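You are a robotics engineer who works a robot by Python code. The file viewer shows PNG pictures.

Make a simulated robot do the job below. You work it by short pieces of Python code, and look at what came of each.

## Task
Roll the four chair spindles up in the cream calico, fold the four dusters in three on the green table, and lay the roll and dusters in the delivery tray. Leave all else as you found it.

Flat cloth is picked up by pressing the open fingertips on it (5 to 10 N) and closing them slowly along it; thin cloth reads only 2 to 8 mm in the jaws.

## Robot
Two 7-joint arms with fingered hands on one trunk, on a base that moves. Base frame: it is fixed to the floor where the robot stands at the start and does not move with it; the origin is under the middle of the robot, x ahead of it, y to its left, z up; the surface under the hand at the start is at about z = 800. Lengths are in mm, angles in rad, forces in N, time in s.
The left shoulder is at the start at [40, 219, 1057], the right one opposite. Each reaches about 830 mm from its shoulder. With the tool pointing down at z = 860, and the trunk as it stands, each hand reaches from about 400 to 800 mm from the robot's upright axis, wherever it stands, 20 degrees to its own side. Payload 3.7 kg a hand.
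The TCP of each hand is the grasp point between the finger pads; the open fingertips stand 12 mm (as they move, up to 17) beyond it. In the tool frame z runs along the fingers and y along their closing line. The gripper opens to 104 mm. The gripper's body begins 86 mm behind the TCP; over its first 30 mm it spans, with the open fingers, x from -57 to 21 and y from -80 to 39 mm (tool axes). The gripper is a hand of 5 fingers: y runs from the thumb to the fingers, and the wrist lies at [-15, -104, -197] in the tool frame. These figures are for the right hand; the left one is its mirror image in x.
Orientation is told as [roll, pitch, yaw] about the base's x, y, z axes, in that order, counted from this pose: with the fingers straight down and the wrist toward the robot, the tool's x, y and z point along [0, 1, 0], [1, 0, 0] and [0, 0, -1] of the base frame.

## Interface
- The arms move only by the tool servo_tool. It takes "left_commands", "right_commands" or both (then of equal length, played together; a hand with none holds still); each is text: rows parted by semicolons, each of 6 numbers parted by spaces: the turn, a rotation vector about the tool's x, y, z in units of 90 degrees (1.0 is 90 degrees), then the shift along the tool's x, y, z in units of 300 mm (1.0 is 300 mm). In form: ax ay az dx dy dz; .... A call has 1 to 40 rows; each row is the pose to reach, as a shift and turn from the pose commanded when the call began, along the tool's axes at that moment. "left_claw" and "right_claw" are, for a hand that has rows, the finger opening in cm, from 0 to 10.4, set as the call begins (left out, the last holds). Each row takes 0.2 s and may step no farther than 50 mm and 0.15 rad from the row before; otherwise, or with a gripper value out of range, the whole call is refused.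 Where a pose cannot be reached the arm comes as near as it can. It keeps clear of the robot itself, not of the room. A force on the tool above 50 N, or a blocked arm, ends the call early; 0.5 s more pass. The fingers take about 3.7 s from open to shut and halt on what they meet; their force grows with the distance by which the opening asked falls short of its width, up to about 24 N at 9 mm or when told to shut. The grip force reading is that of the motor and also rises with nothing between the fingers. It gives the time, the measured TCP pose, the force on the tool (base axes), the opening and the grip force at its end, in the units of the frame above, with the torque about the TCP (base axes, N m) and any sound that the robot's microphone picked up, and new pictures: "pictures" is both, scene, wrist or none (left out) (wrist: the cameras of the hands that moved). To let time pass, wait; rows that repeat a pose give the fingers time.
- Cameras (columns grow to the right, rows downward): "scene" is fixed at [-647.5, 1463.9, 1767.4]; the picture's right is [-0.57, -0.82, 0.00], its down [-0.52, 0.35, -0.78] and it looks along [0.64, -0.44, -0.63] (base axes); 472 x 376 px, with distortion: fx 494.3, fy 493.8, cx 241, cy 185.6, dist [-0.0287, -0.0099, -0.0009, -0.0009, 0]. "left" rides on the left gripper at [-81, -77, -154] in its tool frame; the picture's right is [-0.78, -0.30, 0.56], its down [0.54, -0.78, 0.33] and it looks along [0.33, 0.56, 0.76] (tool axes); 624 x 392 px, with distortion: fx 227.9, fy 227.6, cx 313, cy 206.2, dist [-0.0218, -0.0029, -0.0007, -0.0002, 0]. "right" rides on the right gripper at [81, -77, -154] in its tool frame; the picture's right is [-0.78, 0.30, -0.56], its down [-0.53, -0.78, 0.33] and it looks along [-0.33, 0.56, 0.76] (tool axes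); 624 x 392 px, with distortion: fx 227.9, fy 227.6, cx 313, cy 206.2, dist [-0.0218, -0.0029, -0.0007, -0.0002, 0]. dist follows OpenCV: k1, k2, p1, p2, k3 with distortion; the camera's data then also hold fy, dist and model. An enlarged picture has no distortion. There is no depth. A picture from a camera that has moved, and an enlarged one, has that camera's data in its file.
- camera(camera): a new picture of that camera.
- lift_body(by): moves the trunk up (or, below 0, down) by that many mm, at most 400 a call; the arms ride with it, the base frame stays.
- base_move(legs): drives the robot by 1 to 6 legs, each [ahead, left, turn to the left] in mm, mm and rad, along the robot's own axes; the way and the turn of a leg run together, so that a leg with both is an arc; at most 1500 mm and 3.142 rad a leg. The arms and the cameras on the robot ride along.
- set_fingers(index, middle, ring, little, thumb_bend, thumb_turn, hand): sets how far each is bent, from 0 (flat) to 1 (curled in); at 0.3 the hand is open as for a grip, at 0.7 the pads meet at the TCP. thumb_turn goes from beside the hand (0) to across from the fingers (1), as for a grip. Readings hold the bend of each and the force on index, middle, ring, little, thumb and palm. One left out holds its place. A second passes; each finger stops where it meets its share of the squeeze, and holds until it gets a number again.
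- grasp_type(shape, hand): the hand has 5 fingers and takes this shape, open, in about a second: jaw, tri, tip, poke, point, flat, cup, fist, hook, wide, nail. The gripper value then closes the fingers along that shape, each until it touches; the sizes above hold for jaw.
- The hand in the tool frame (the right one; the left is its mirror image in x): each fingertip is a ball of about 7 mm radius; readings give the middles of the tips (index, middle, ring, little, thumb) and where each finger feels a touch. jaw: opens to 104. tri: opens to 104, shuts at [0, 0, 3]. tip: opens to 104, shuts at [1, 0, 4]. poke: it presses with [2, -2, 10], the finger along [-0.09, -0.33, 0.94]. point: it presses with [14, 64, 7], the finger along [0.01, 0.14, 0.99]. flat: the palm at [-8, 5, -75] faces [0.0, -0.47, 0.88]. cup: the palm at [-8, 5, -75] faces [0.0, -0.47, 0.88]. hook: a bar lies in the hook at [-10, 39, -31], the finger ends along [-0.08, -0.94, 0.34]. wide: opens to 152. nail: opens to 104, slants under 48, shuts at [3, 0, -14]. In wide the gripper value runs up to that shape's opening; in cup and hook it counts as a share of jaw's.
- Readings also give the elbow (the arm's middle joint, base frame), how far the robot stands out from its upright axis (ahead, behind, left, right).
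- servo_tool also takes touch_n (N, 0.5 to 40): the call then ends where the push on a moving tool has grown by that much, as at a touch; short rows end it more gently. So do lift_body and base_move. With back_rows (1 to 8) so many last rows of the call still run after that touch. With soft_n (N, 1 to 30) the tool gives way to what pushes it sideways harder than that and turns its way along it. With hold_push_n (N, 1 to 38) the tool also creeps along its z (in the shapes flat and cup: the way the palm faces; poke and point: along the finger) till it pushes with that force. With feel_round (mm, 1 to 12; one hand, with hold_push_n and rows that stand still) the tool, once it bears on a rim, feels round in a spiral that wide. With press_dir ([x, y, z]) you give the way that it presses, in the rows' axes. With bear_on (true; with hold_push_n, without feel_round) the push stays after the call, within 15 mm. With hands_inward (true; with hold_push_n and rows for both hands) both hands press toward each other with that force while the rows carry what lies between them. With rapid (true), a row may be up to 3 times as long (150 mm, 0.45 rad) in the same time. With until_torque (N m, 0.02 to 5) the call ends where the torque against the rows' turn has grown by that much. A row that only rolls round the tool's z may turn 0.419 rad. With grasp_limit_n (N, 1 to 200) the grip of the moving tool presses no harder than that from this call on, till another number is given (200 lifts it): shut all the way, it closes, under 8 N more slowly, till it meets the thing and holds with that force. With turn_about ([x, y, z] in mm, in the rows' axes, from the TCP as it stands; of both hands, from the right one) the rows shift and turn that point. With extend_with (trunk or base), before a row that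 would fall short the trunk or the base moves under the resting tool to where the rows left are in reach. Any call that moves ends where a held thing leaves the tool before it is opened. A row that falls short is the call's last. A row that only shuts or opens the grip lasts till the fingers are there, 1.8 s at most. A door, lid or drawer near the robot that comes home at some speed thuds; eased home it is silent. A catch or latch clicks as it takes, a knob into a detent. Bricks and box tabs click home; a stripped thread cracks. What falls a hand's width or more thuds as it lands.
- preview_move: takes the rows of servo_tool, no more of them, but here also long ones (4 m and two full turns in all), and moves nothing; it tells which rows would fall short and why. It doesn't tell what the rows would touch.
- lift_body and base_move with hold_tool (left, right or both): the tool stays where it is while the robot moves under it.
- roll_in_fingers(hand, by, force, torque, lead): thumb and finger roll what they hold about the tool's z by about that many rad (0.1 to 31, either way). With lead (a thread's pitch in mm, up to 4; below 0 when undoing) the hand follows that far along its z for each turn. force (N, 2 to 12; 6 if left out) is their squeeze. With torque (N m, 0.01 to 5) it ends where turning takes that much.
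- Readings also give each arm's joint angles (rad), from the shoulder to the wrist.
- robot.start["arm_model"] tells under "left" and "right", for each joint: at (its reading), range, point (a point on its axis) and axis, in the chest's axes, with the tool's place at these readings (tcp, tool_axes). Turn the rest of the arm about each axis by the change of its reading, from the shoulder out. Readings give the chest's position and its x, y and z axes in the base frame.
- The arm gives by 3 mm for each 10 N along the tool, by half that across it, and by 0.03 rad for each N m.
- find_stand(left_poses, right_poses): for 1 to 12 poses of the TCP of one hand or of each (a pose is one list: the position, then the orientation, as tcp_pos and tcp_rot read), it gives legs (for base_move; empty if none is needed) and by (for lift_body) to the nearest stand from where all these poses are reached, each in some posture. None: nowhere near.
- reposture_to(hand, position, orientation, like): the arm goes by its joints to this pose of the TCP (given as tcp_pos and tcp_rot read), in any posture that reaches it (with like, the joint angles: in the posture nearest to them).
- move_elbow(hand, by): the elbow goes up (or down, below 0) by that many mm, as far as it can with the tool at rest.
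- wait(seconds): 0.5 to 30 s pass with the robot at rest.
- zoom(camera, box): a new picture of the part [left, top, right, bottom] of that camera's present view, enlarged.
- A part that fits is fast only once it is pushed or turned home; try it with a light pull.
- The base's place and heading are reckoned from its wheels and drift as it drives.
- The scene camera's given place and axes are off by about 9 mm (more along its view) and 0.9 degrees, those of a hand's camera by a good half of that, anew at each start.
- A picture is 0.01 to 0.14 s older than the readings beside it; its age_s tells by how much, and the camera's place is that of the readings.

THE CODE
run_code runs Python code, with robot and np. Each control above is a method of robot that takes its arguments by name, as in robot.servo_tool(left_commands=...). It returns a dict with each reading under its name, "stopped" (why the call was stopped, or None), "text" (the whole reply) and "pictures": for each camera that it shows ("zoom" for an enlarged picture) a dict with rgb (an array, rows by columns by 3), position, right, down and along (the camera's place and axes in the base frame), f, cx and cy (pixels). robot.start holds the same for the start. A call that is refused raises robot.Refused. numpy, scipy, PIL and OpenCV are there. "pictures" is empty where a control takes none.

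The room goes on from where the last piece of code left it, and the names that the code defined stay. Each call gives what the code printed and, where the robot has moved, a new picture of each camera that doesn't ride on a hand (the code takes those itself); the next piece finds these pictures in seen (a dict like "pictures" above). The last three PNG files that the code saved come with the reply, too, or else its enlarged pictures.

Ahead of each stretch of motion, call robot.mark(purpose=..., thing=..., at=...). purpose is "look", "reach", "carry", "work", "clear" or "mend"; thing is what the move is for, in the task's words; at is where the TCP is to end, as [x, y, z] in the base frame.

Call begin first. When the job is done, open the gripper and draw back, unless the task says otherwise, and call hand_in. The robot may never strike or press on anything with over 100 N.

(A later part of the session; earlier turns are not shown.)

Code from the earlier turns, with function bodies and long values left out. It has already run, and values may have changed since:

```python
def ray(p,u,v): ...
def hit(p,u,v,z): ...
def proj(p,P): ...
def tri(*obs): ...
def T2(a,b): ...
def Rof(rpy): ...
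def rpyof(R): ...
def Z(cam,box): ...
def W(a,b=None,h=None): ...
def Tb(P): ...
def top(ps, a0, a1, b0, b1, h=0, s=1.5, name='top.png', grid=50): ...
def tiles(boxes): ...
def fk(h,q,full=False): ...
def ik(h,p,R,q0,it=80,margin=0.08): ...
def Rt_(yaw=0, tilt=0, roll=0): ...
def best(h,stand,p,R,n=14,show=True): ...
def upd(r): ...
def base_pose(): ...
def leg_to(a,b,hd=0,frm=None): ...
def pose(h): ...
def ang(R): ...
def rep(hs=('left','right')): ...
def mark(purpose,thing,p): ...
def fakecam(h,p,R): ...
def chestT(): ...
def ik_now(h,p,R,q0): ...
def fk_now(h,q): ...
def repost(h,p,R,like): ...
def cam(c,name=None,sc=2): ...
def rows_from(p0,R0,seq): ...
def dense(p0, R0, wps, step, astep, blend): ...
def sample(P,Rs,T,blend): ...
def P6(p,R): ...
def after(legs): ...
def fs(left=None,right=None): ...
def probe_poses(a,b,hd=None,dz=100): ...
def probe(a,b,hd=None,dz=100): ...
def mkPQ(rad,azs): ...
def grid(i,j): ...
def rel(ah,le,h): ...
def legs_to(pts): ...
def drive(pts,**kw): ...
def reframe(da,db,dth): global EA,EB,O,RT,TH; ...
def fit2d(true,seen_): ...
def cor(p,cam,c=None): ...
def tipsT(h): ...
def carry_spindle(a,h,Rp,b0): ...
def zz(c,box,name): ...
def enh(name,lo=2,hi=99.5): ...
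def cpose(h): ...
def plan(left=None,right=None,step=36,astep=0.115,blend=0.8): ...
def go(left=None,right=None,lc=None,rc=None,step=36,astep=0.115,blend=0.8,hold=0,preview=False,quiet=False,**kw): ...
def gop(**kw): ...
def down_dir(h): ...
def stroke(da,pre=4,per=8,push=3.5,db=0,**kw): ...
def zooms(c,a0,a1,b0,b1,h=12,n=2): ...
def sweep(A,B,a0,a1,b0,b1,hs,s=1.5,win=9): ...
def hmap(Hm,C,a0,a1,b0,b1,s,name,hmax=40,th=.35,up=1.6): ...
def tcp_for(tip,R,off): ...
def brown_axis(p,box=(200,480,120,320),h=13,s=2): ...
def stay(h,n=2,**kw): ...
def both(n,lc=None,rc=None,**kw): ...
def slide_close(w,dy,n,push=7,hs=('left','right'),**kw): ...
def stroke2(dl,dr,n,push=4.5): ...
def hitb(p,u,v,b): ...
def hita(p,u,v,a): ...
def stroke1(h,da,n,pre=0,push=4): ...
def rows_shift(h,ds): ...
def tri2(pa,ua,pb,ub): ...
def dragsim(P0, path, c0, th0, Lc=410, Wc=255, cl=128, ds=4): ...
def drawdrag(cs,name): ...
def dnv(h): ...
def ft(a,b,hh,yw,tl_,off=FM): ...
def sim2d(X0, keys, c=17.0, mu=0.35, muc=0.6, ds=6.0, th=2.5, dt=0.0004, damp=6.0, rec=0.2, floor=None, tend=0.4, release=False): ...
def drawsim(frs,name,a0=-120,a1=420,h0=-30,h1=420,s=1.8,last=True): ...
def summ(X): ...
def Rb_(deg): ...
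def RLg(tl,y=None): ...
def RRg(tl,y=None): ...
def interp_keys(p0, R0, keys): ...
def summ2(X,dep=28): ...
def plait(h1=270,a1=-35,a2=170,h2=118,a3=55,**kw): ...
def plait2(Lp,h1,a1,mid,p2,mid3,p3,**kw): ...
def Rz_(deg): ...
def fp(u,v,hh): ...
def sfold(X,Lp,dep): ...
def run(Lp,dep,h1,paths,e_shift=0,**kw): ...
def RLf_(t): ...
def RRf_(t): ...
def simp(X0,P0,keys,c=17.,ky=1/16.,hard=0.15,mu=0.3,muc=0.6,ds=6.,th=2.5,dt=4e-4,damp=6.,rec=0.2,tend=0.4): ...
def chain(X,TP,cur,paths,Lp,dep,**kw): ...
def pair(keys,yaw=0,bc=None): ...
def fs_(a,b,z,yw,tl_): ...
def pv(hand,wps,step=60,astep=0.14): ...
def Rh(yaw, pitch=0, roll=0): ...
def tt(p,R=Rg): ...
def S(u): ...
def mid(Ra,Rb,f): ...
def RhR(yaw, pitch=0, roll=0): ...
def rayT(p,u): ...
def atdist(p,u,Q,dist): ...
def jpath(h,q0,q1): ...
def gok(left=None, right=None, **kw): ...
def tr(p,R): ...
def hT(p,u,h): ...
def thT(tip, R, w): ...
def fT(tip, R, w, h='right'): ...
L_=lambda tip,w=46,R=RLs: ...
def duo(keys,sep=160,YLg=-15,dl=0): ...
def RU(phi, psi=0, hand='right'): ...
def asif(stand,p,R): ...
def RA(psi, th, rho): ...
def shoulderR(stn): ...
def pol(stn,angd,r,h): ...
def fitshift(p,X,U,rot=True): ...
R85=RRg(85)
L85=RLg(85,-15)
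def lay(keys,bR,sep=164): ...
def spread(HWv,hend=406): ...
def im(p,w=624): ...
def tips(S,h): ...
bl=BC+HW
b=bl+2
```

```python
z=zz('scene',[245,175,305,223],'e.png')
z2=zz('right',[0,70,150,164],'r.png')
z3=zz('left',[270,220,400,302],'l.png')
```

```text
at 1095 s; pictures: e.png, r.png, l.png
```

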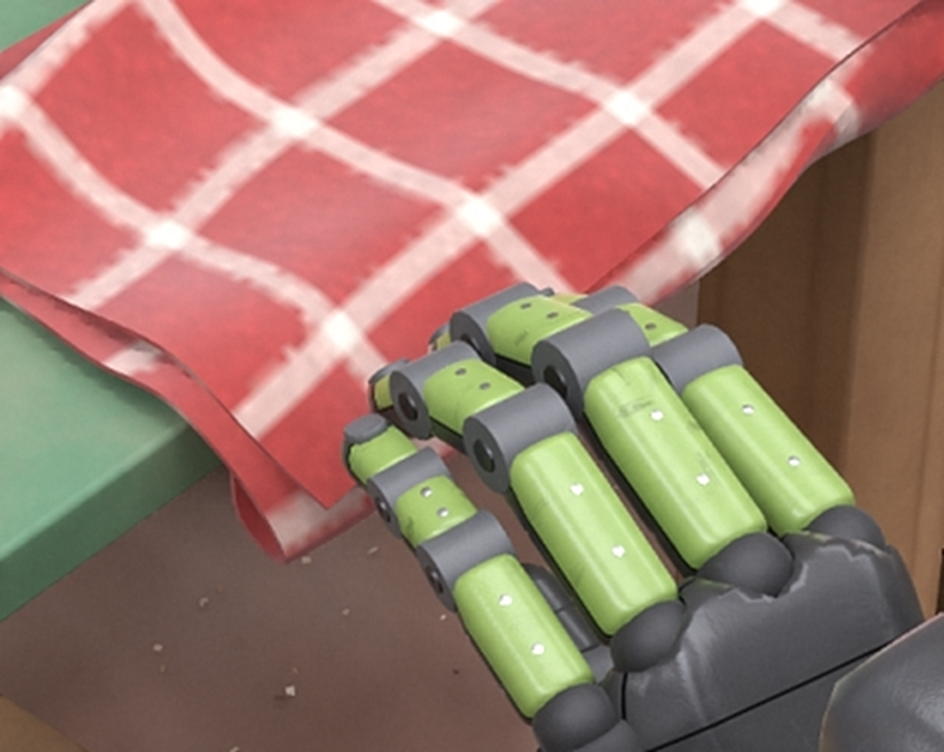

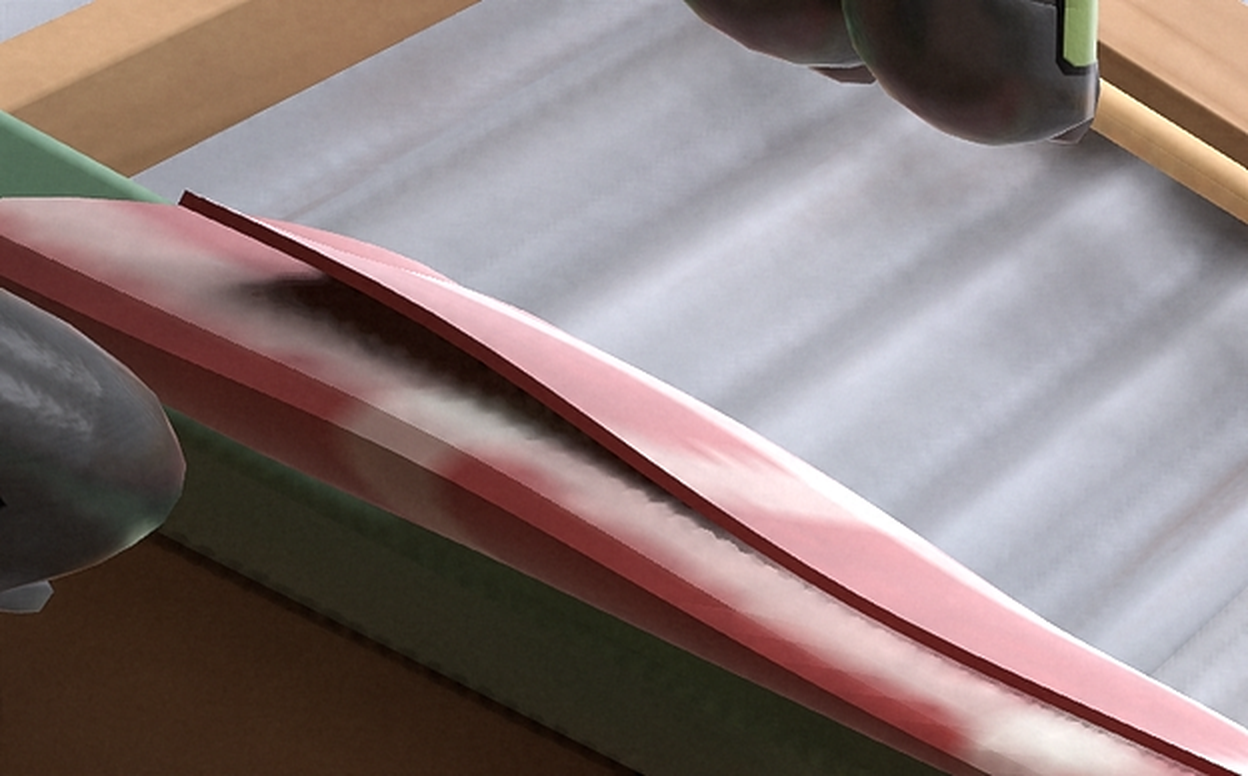

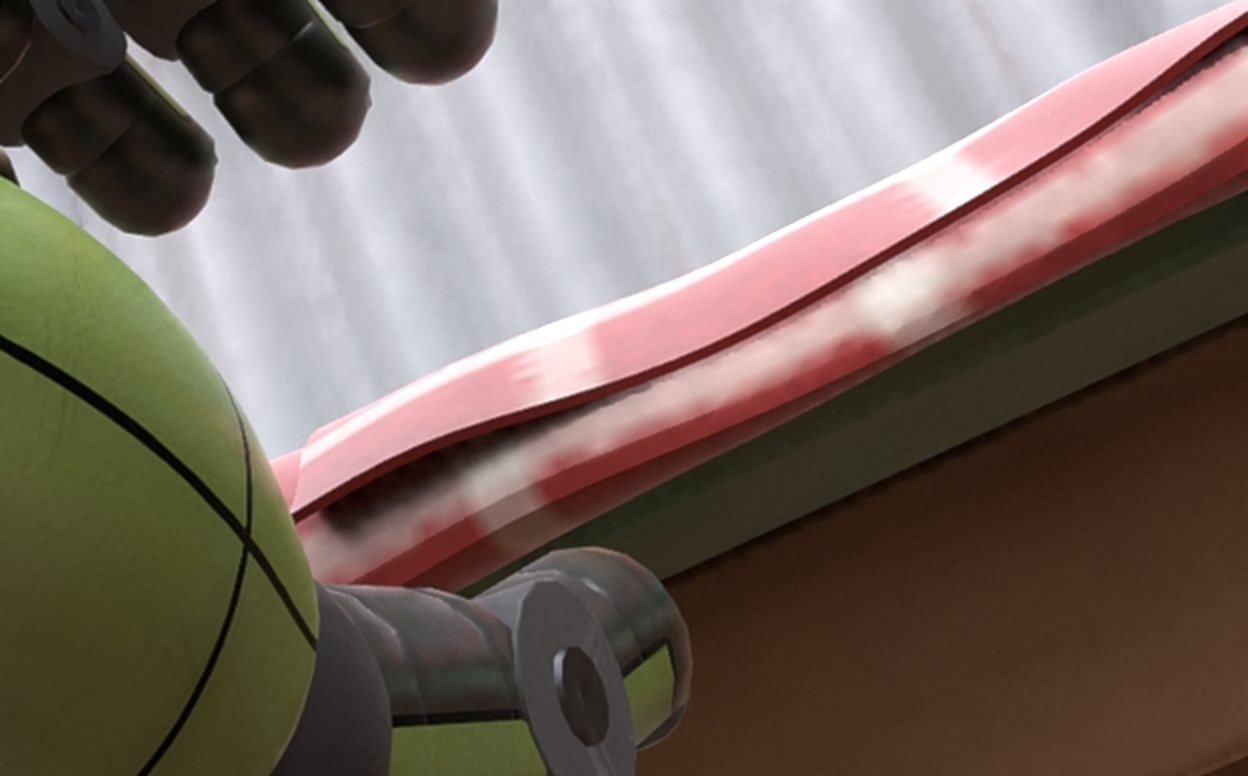

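```python
print('hem corner',tri2(z,(330,508),z2,(184,198)), tri2(z,(330,508),z3,(293,520)))
print('stripe1 hem',tri2(z,(555,285),z3,(935,200)))
print('fold stripe',tri2(z,(700,250),z3,(895,305)))
for u in [(330,508),(600,285),(720,185),(850,55)]: print(u,hT(z,u,-5),hT(z,u,-10))
for u in [(283,560),(660,300),(830,140)]: print('fold',u,hT(z,u,-18))
```

```text
hem corner (array([-31., 299.,  -6.]), 1.3) (array([-28., 293.,  -9.]), 7.4)
stripe1 hem (array([-21., 219.,  -5.]), 4.2)
fold stripe (array([-39., 214.,  -6.]), 30.3)
(330, 508) [-33. 301.  -5.] [-29. 296. -10.]
(600, 285) [-28. 216.  -5.] [-24. 211. -10.]
(720, 185) [-25. 177.  -5.] [-22. 172. -10.]
(850, 55) [-18. 127.  -5.] [-15. 121. -10.]
fold (283, 560) [-27. 307. -18.]
fold (660, 300) [-30. 199. -18.]
fold (830, 140) [-23. 137. -18.]
at 1095 s; pictures: none, as the robot has not moved
```

```python
mark('reach','red duster',(-20.5,261,7))
r=gok(left=[(3,(-19.5,261,-5),L85)])
if r is not None and r['stopped'] is None:
    r=gok(left=[(3,(-19.5,261,0),L85),(4,(-20.5,261,7),L85),(3,(-20.5,261,7),L85)],lc=0,grasp_limit_n=14)
print(np.round(tipsT('left'),1))
zs=zz('scene',[215,135,325,223],'e.png')
pr=cam('right','r.png'); pl=cam('left','l.png')
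```

```text
3 rows ['every row is in reach']
t 1095.8 stopped None base [-450.1  441.8   -6.5] chest 1050.0
  left [-19.  261.1  -4.8] [-16.3  84.9   1.2] F [ 0.8 -0.6  3.6] w 44.5 gf 0.0 ff [0.1, 0.1, 0.0, 0.0, 0.0, 0.1] q [ 0.71 -0.02 -1.8   1.35 -1.4  -1.64  1.88]
10 rows ['every row is in reach']
t 1098.2 stopped None base [-450.1  441.8   -6.5] chest 1049.8
  left [-21.  260.7   8.2] [-17.4  85.    2.3] F [-0.2 -0.5  5.9] w 0.0 gf 11.5 ff [0.0, 0.1, 0.0, 0.1, 0.0, 0.0] q [ 0.73 -0.01 -1.79  1.4  -1.4  -1.64  1.84]
[[-19.  252.5   9.5]
 [-11.1 271.2  11.9]
 [-12.3 287.4  10.8]
 [-21.6 305.   11.6]
 [-17.4 259.5  -4.3]]
at 1098 s; pictures: scene, e.png, r.png, l.png
```

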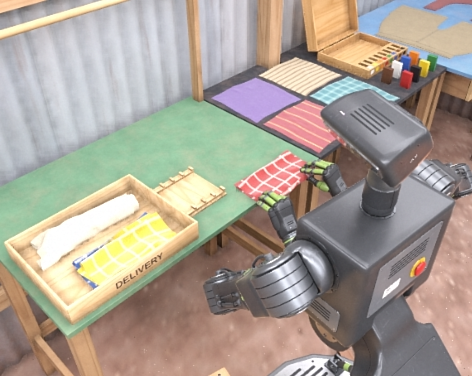

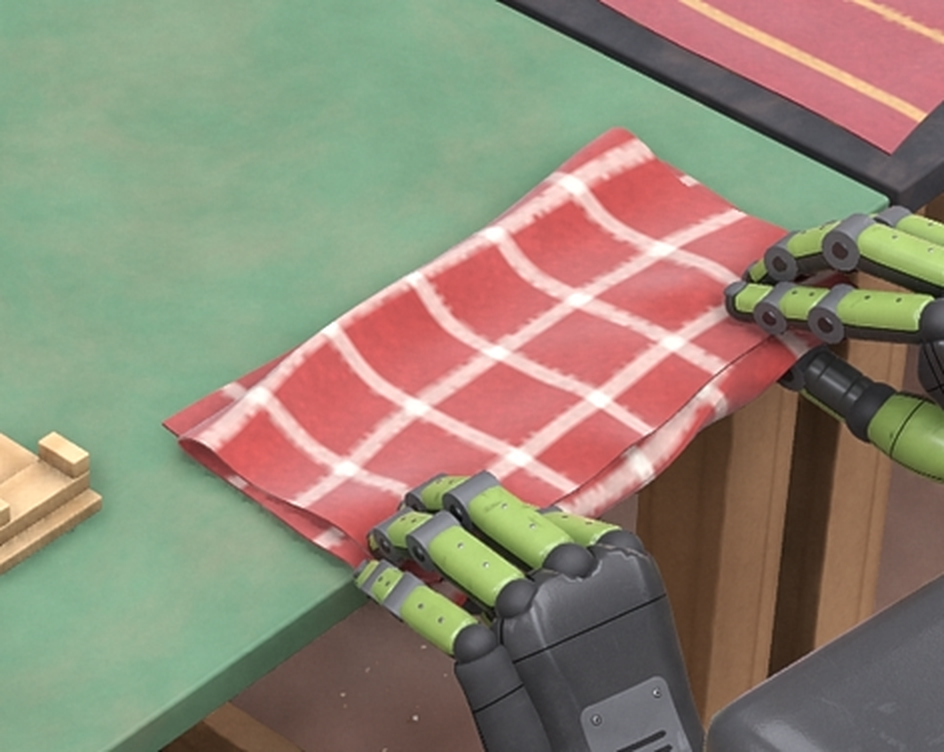

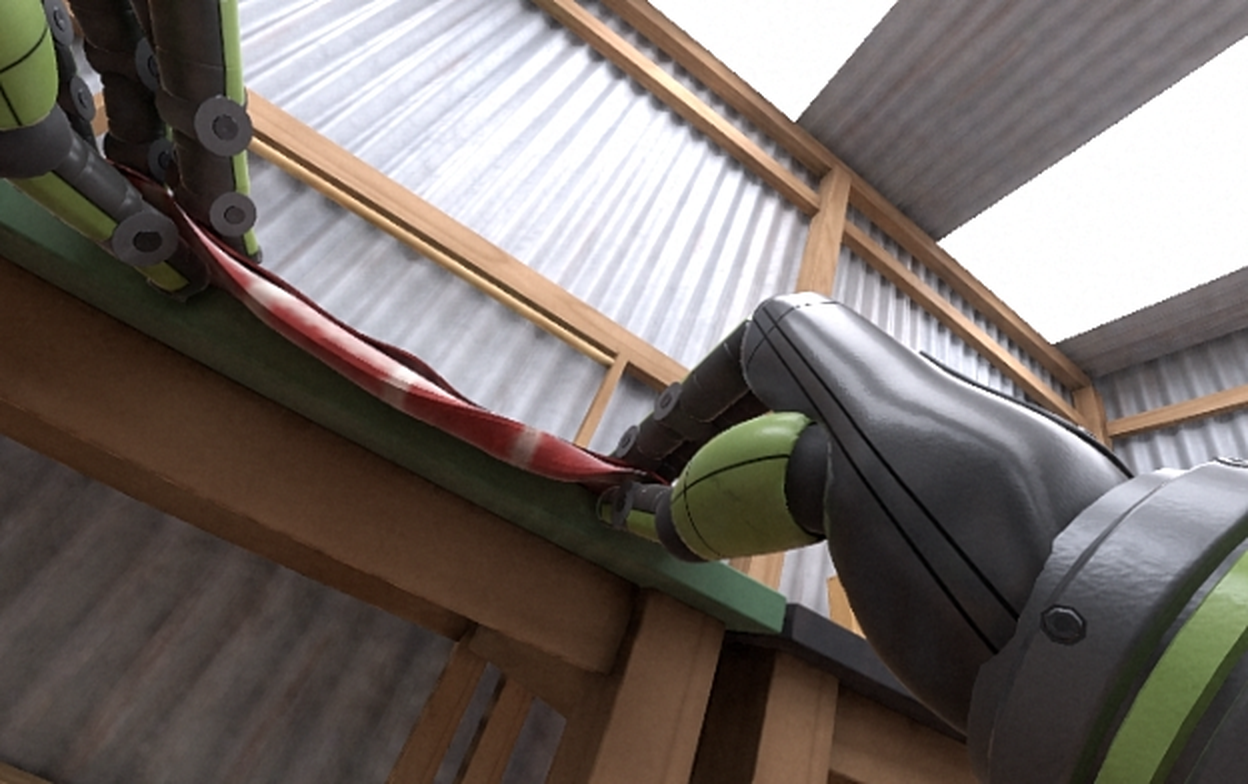

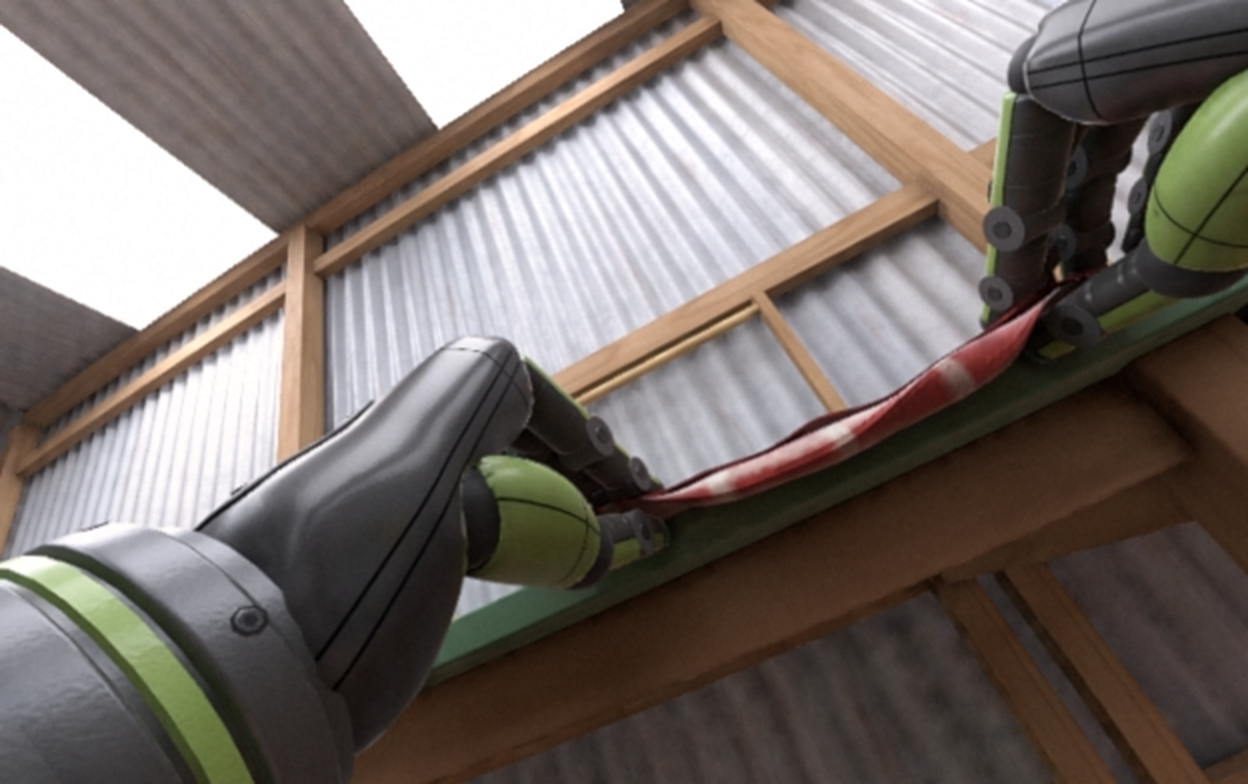

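```python
K=[(1,-22,95,22,84),(3,5,95,90,68),(3,55,110,180,45),(5,115,330,205,32),(6,165,585,210,22),(2,180,606,185,20)]
gok(**duo(K,sep=166),preview=True)
K2=K+[(1,177,605,157,20),(1,171,605,144,20),(1,135,605,122,17),(2,95,605,88,10),(2,60,605,58,3)]
gok(**duo(K2,sep=166),preview=True)
```

```text
20 rows ['every row is in reach']
27 rows ['every row is in reach']
at 1098 s; pictures: scene
```

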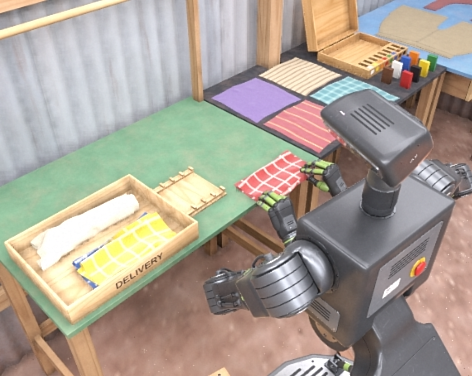

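```python
mark('carry','red duster',(180,606,189))
r=gok(**duo(K[:3],sep=166))
zs=zz('scene',[190,80,340,200],'e.png')
pr=cam('right','r.png'); pl=cam('left','l.png')
```

```text
7 rows ['every row is in reach']
t 1101.2 stopped None base [-450.1  441.8   -6.5] chest 1050.7
  left [ 55.9 275.6 179.6] [ -1.7  45.3 -13.8] F [ 0.  -0.5  1.6] w 0.0 gf 13.8 ff [0.1, 0.1, 0.0, 0.1, 0.1, 0.0] q [ 1.   -0.03 -1.12  1.9  -0.37 -1.61  1.17]
  right [ 56.1 111.2 183.4] [ 1.  45.   7.4] F [-0.1 -0.7  1.2] w 0.0 gf 13.8 ff [0.1, 0.0, 0.0, 0.0, 0.0, 0.0] q [ 0.97  1.36 -0.93  2.18  0.35 -0.6   1.25]
at 1103 s; pictures: scene, e.png, r.png, l.png
```

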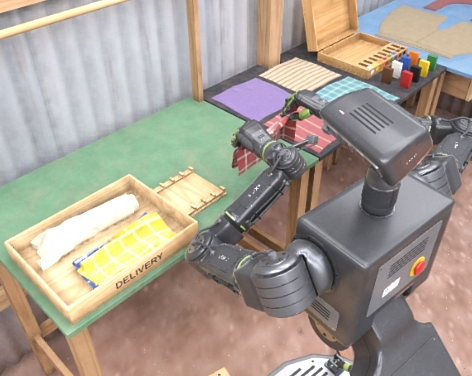

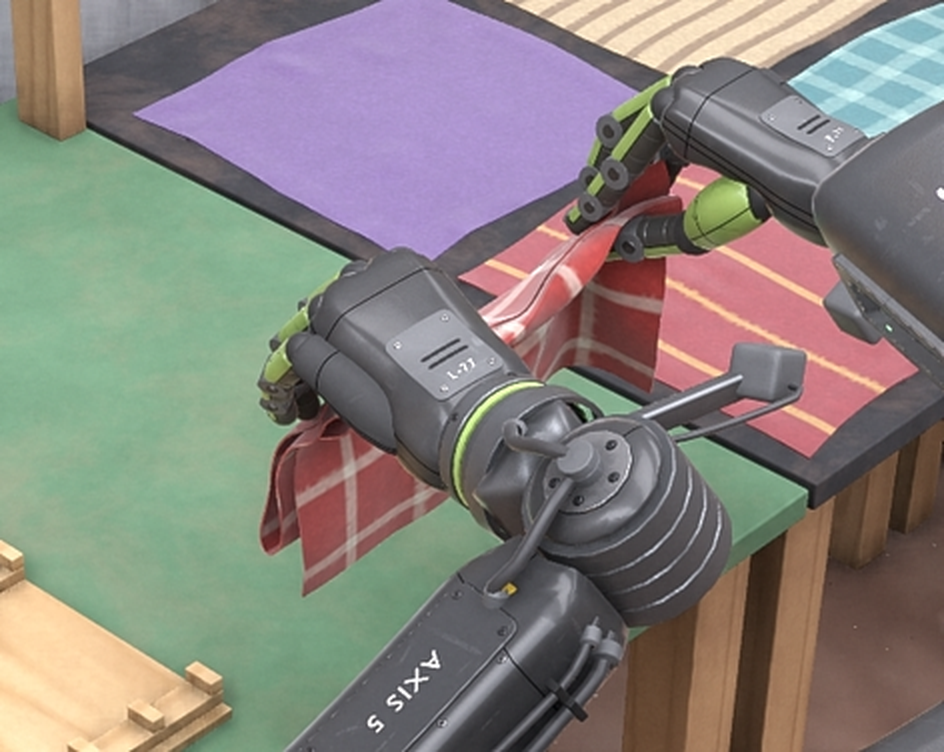

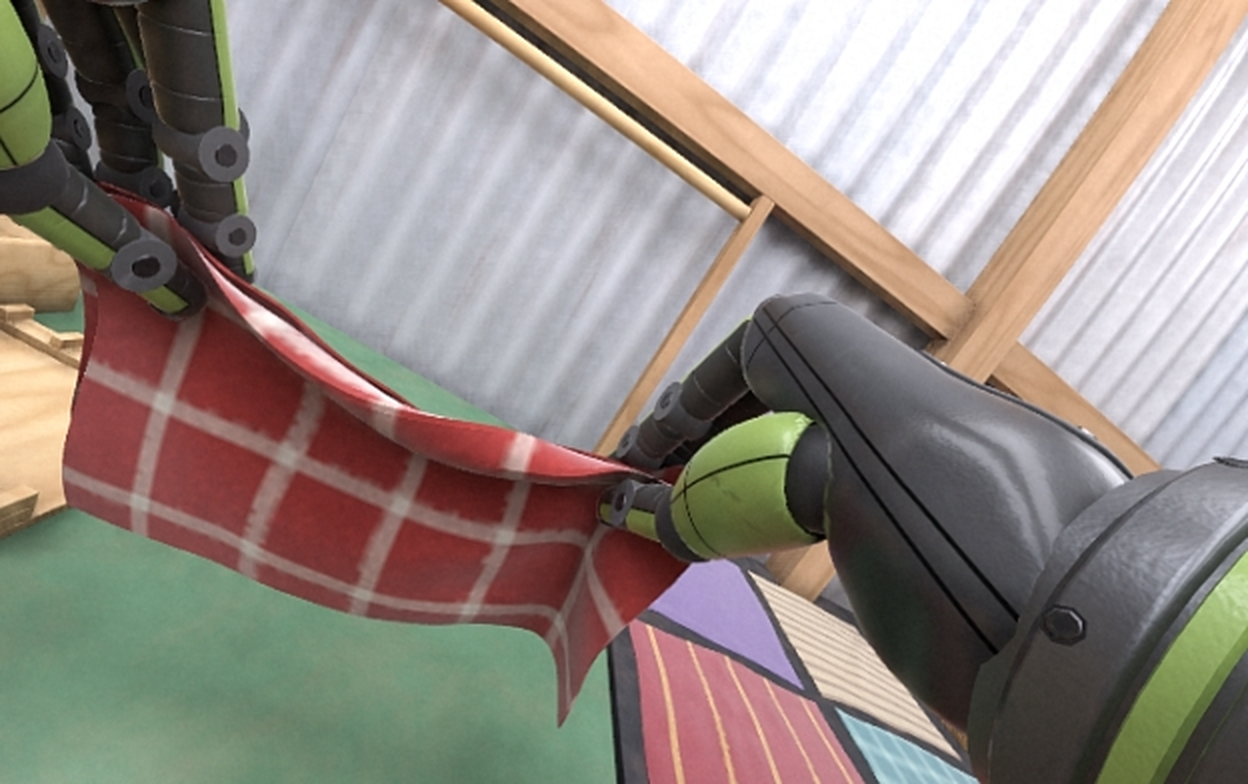

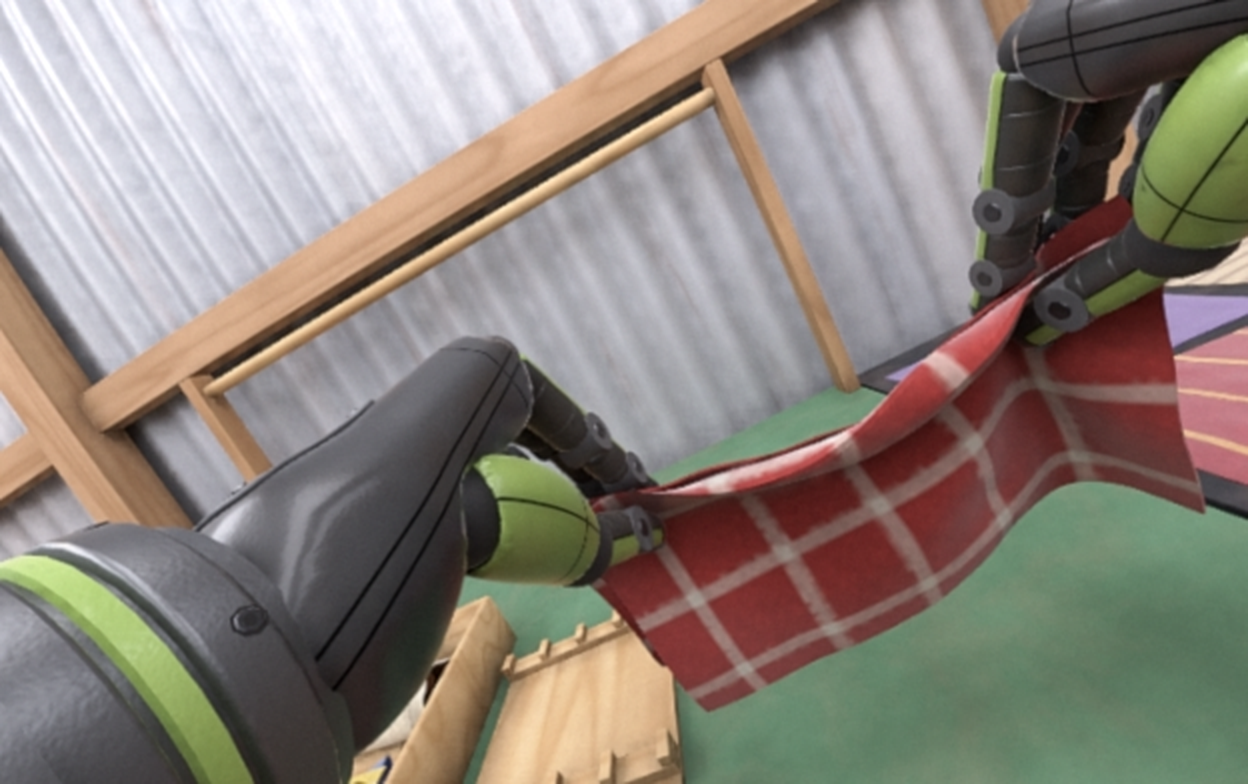

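```python
r=gok(**duo(K[3:],sep=166))
zs=zz('scene',[10,120,200,272],'e.png')
pr=cam('right','r.png'); pl=cam('left','l.png')
```

```text
13 rows ['every row is in reach']
t 1106.5 stopped None base [-450.1  441.8   -6.5] chest 1049.8
  left [180.8 771.8 185. ] [ -1.3  20.4 -14.5] F [-0.4 -0.2  0.6] w 0.0 gf 13.7 ff [0.0, 0.1, 0.0, 0.0, 0.0, 0.0] q [ 0.83  0.95 -0.17  1.64  1.03 -1.26  0.33]
  right [181.3 606.9 188.4] [ 0.7 20.2  7.6] F [ 0.1 -0.6  0.4] w 0.0 gf 13.8 ff [0.0, 0.0, 0.1, 0.0, 0.0, 0.2] q [ 1.72 -0.34 -1.48  0.87  0.78 -1.15  1.26]
at 1108 s; pictures: scene, e.png, r.png, l.png
```

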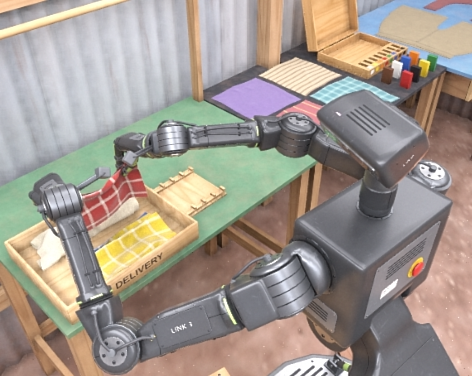

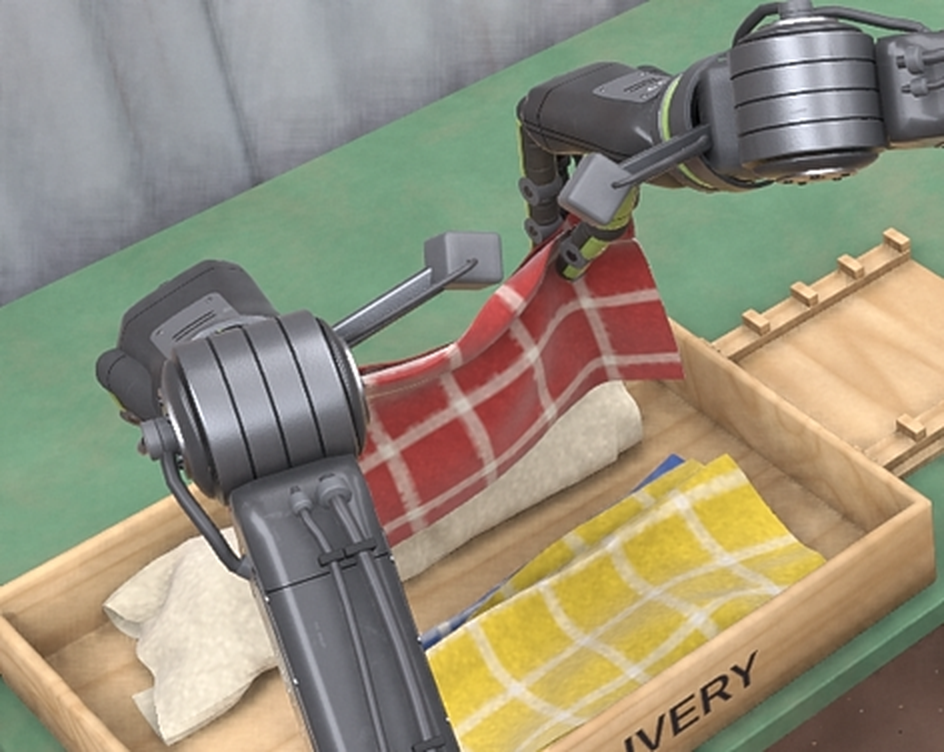

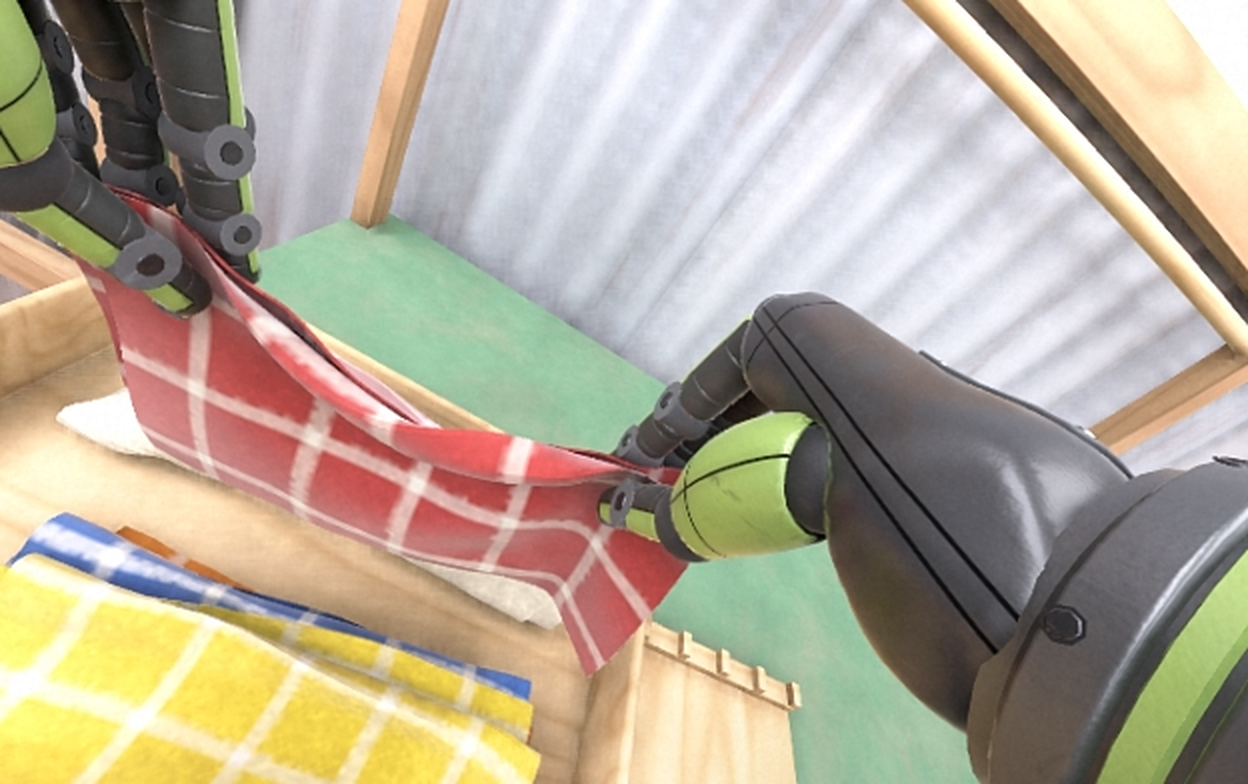

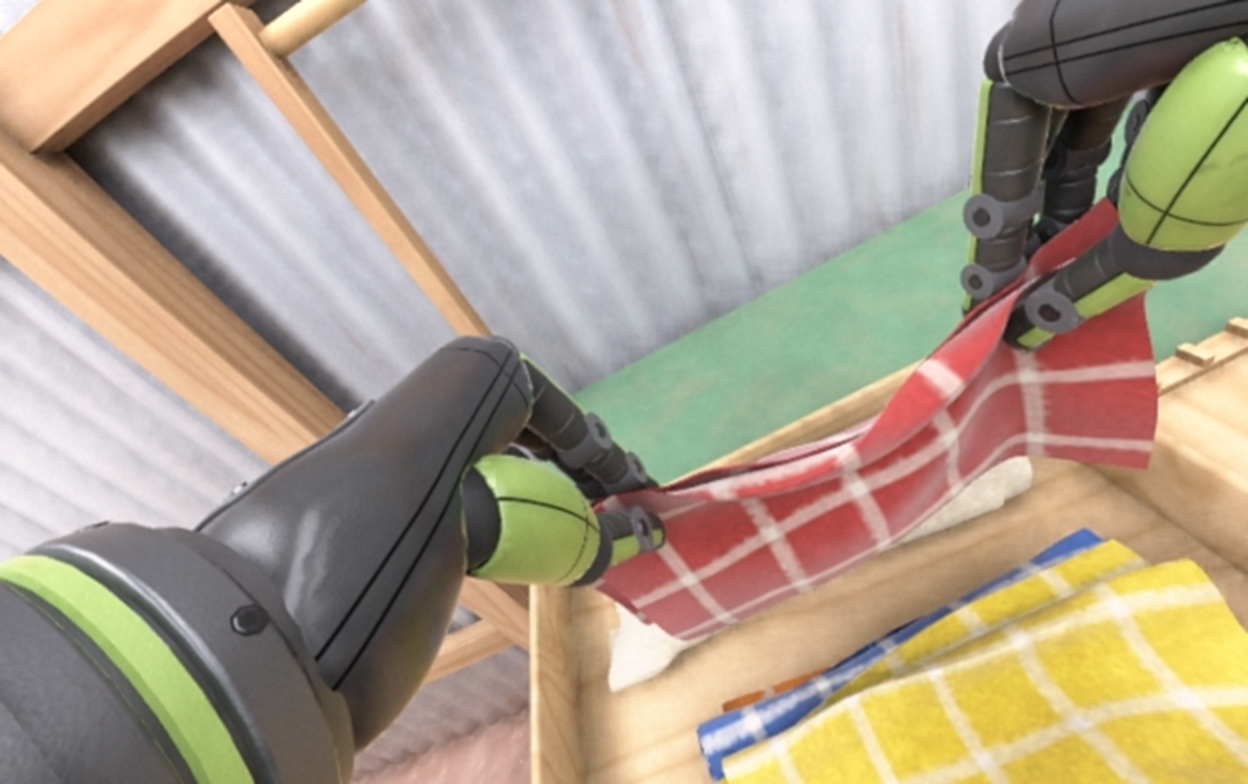

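```python
print('red R corner',tri2(pr,(590,676),pl,(1148,466)), tri2(zs,(683,378),pl,(1148,466)))
print('red stripe5',tri2(pr,(553,598),pl,(1035,455)))
print('red stripe4',tri2(pr,(483,570),pl,(955,480)))
print('red stripe3',tri2(pr,(390,548),pl,(885,545)))
print('red stripe2',tri2(pr,(298,517),pl,(808,590)))
print('red stripe1',tri2(pr,(212,480),pl,(728,625)))
print('red L corner',tri2(pr,(152,448),pl,(682,641)))
print('yellow loop R',tri2(pr,(540,755),pl,(1195,562)),tri2(zs,(727,455),pl,(1195,562)))
print('yellow hem R',tri2(pr,(532,700),pl,(1115,540)))
print('blue R',tri2(pr,(529,682),pl,(1087,529)))
print('yellow L',tri2(pr,(30,556),pl,(722,760)))
print('yellow mid',tri2(pr,(222,622),pl,(932,670)),tri2(pr,(305,655),pl,(1015,635)),tri2(pr,(385,705),pl,(1115,603)))
print('roll',tri2(zs,(620,440),pl,(1015,490)))
```

```text
red R corner (array([157., 560.,  81.]), 1.3) (array([146., 580., 106.]), 2.9)
red stripe5 (array([182., 594.,  91.]), 0.2)
red stripe4 (array([179., 635.,  99.]), 7.0)
red stripe3 (array([173., 678.,  87.]), 2.4)
red stripe2 (array([173., 722.,  79.]), 2.7)
red stripe1 (array([184., 770.,  57.]), 4.6)
red L corner (array([182., 798.,  64.]), 5.3)
yellow loop R (array([127., 563.,  47.]), 0.0) (array([122., 574.,  61.]), 3.3)
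yellow hem R (array([154., 570.,  32.]), 0.1)
blue R (array([164., 575.,  31.]), 2.2)
yellow L (array([127., 799.,  48.]), 4.5)
yellow mid (array([104., 703., 135.]), 0.0) (array([102., 678., 142.]), 0.4) (array([ 97., 651., 146.]), 0.9)
roll (array([197., 592.,  40.]), 8.3)
at 1108 s; pictures: none, as the robot has not moved
```

```python
mark('carry','red duster',(70,605,59))
Lk=[(1,(168,772,156),RLg(20,-15)),(1,(158,772,140),RLg(20,-15)),(2,(130,772,119),RLg(17,-15)),(2,(97,772,88),RLg(10,-15)),(2,(68,772,60),RLg(3,-15))]
Rk=[(1,(169,605,148),RRg(20)),(1,(160,605,130),RRg(20)),(2,(132,605,113),RRg(17)),(2,(99,605,85),RRg(10)),(2,(69,605,60),RRg(3))]
r=gok(left=Lk,right=Rk)
zs=zz('scene',[30,160,200,296],'e.png')
pr=cam('right','r.png'); pl=cam('left','l.png')
```

```text
8 rows ['every row is in reach']
t 1109.6 stopped None base [-450.1  441.8   -6.5] chest 1047.2
  left [ 67.6 772.   60.4] [ -1.2   3.3 -15. ] F [-0.6 -0.3  0.1] w 0.0 gf 14.0 ff [0.0, 0.1, 0.1, 0.1, 0.1, 0.0] q [ 0.25  1.11  0.08  1.92  1.16 -1.29  0.48]
  right [ 68.9 605.5  59.8] [0.6 3.3 7.9] F [ 0.3 -0.4 -0.2] w 0.0 gf 14.6 ff [0.1, 0.0, 0.0, 0.0, 0.1, 0.0] q [ 1.54 -0.23 -1.54  1.26  0.85 -1.35  1.48]
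at 1110 s; pictures: scene, e.png, r.png, l.png
```

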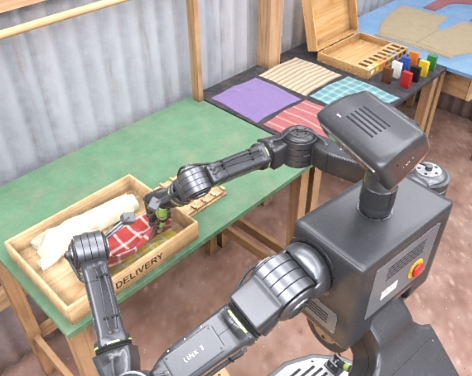

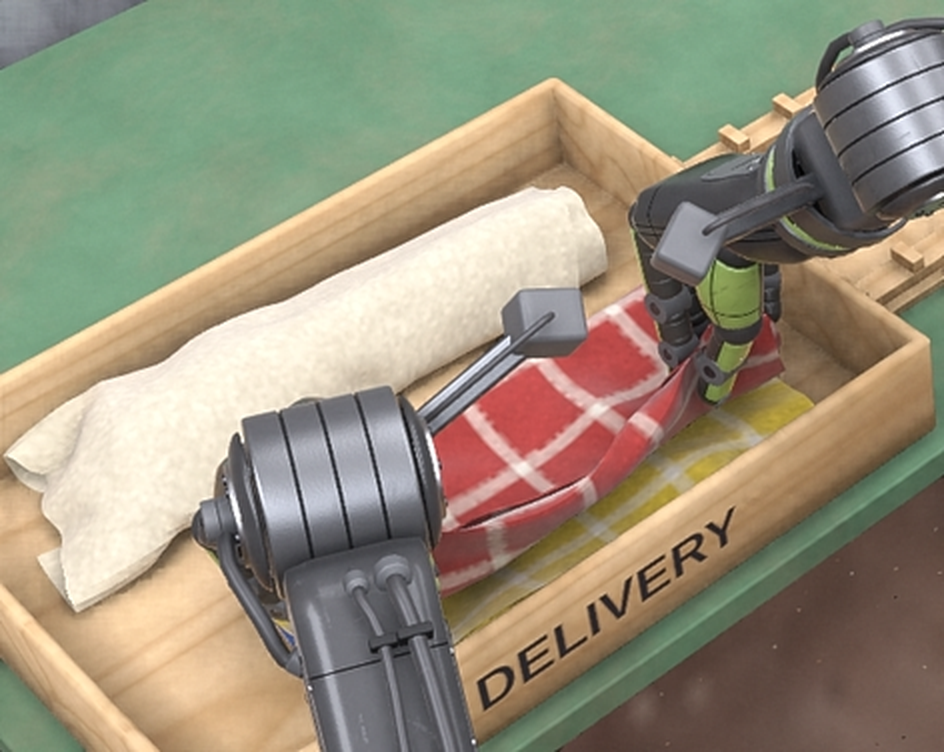

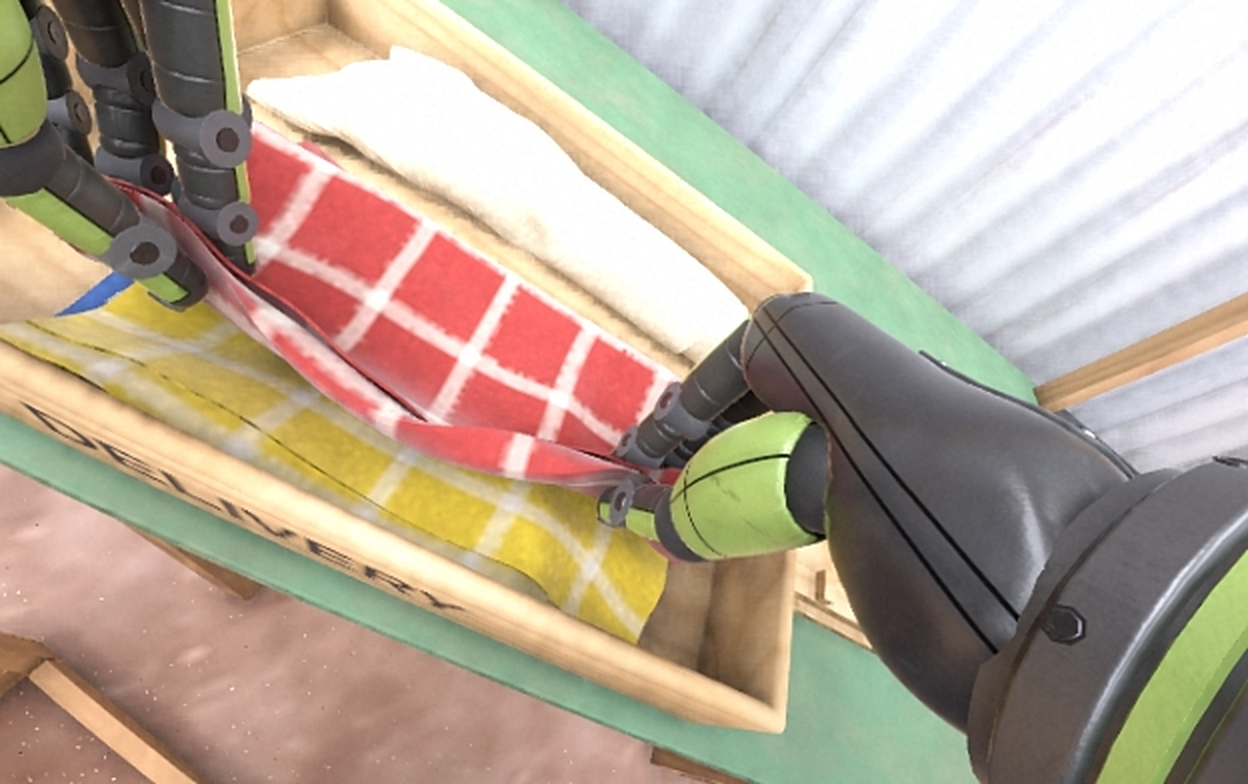

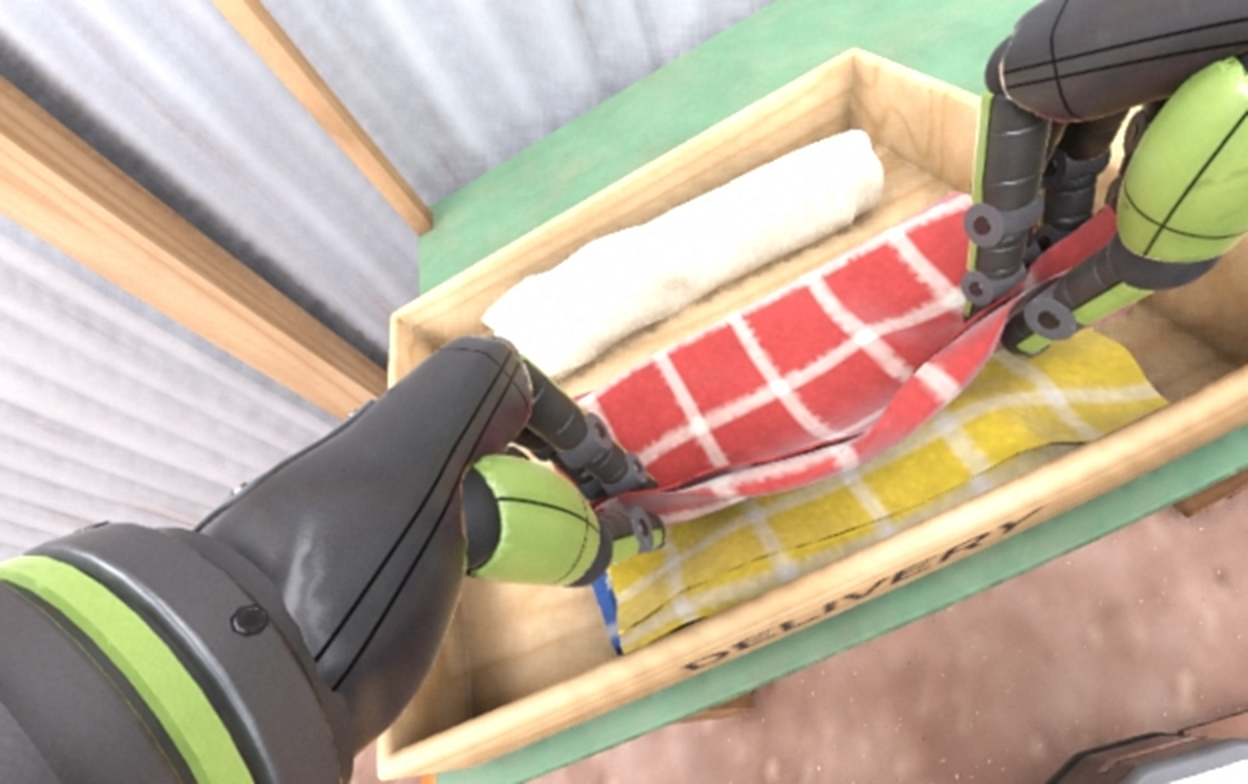

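```python
for a_,b_ in [((322,172),(590,398)),((430,228),(660,355)),((513,280),(735,318)),((590,328),(815,278)),((665,375),(893,235)),((377,298),(698,425)),((470,355),(778,385)),((558,400),(863,335)),((315,480),(780,550)),((482,553),(975,468))]:
    print(tri2(pr,a_,pl,b_))
```

```text
(array([129., 773.,  60.]), 1.8)
(array([143., 733.,  50.]), 0.1)
(array([143., 690.,  49.]), 1.3)
(array([140., 648.,  51.]), 2.2)
(array([148., 601.,  44.]), 1.8)
(array([103., 732.,  37.]), 1.1)
(array([106., 689.,  31.]), 0.2)
(array([106., 644.,  36.]), 0.6)
(array([ 50., 724., -36.]), 8.6)
(array([ 33., 642.,  20.]), 2.0)
at 1110 s; pictures: none, as the robot has not moved
```

```python
mark('clear','red duster',(60,605,142))
r=gok(**lay([(4,63,0,53,3),(2,61,0,86,3),(2,60,0,140,8)],605,sep=167),lc=22,rc=22)
zs=zz('scene',[30,160,200,296],'e.png')
pr=cam('right','r.png'); pl=cam('left','l.png')
```

```text
8 rows ['every row is in reach']
t 1111.8 stopped None base [-450.1  441.8   -6.5] chest 1051.1
  left [ 59.5 771.9 140.7] [ -1.2   8.1 -14.7] F [-0.7 -0.1  0.1] w 23.4 gf 0.0 ff [0.0, 0.0, 0.1, 0.1, 0.0, 0.0] q [ 0.34  1.19  0.14  1.99  1.24 -1.36  0.54]
  right [ 60.6 605.8 142.1] [0.6 8.1 7.8] F [0.6 0.1 0. ] w 23.4 gf 0.1 ff [0.0, 0.0, 0.0, 0.1, 0.1, 0.0] q [ 1.72 -0.22 -1.5   1.34  0.93 -1.42  1.52]
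at 1112 s; pictures: scene, e.png, r.png, l.png
```

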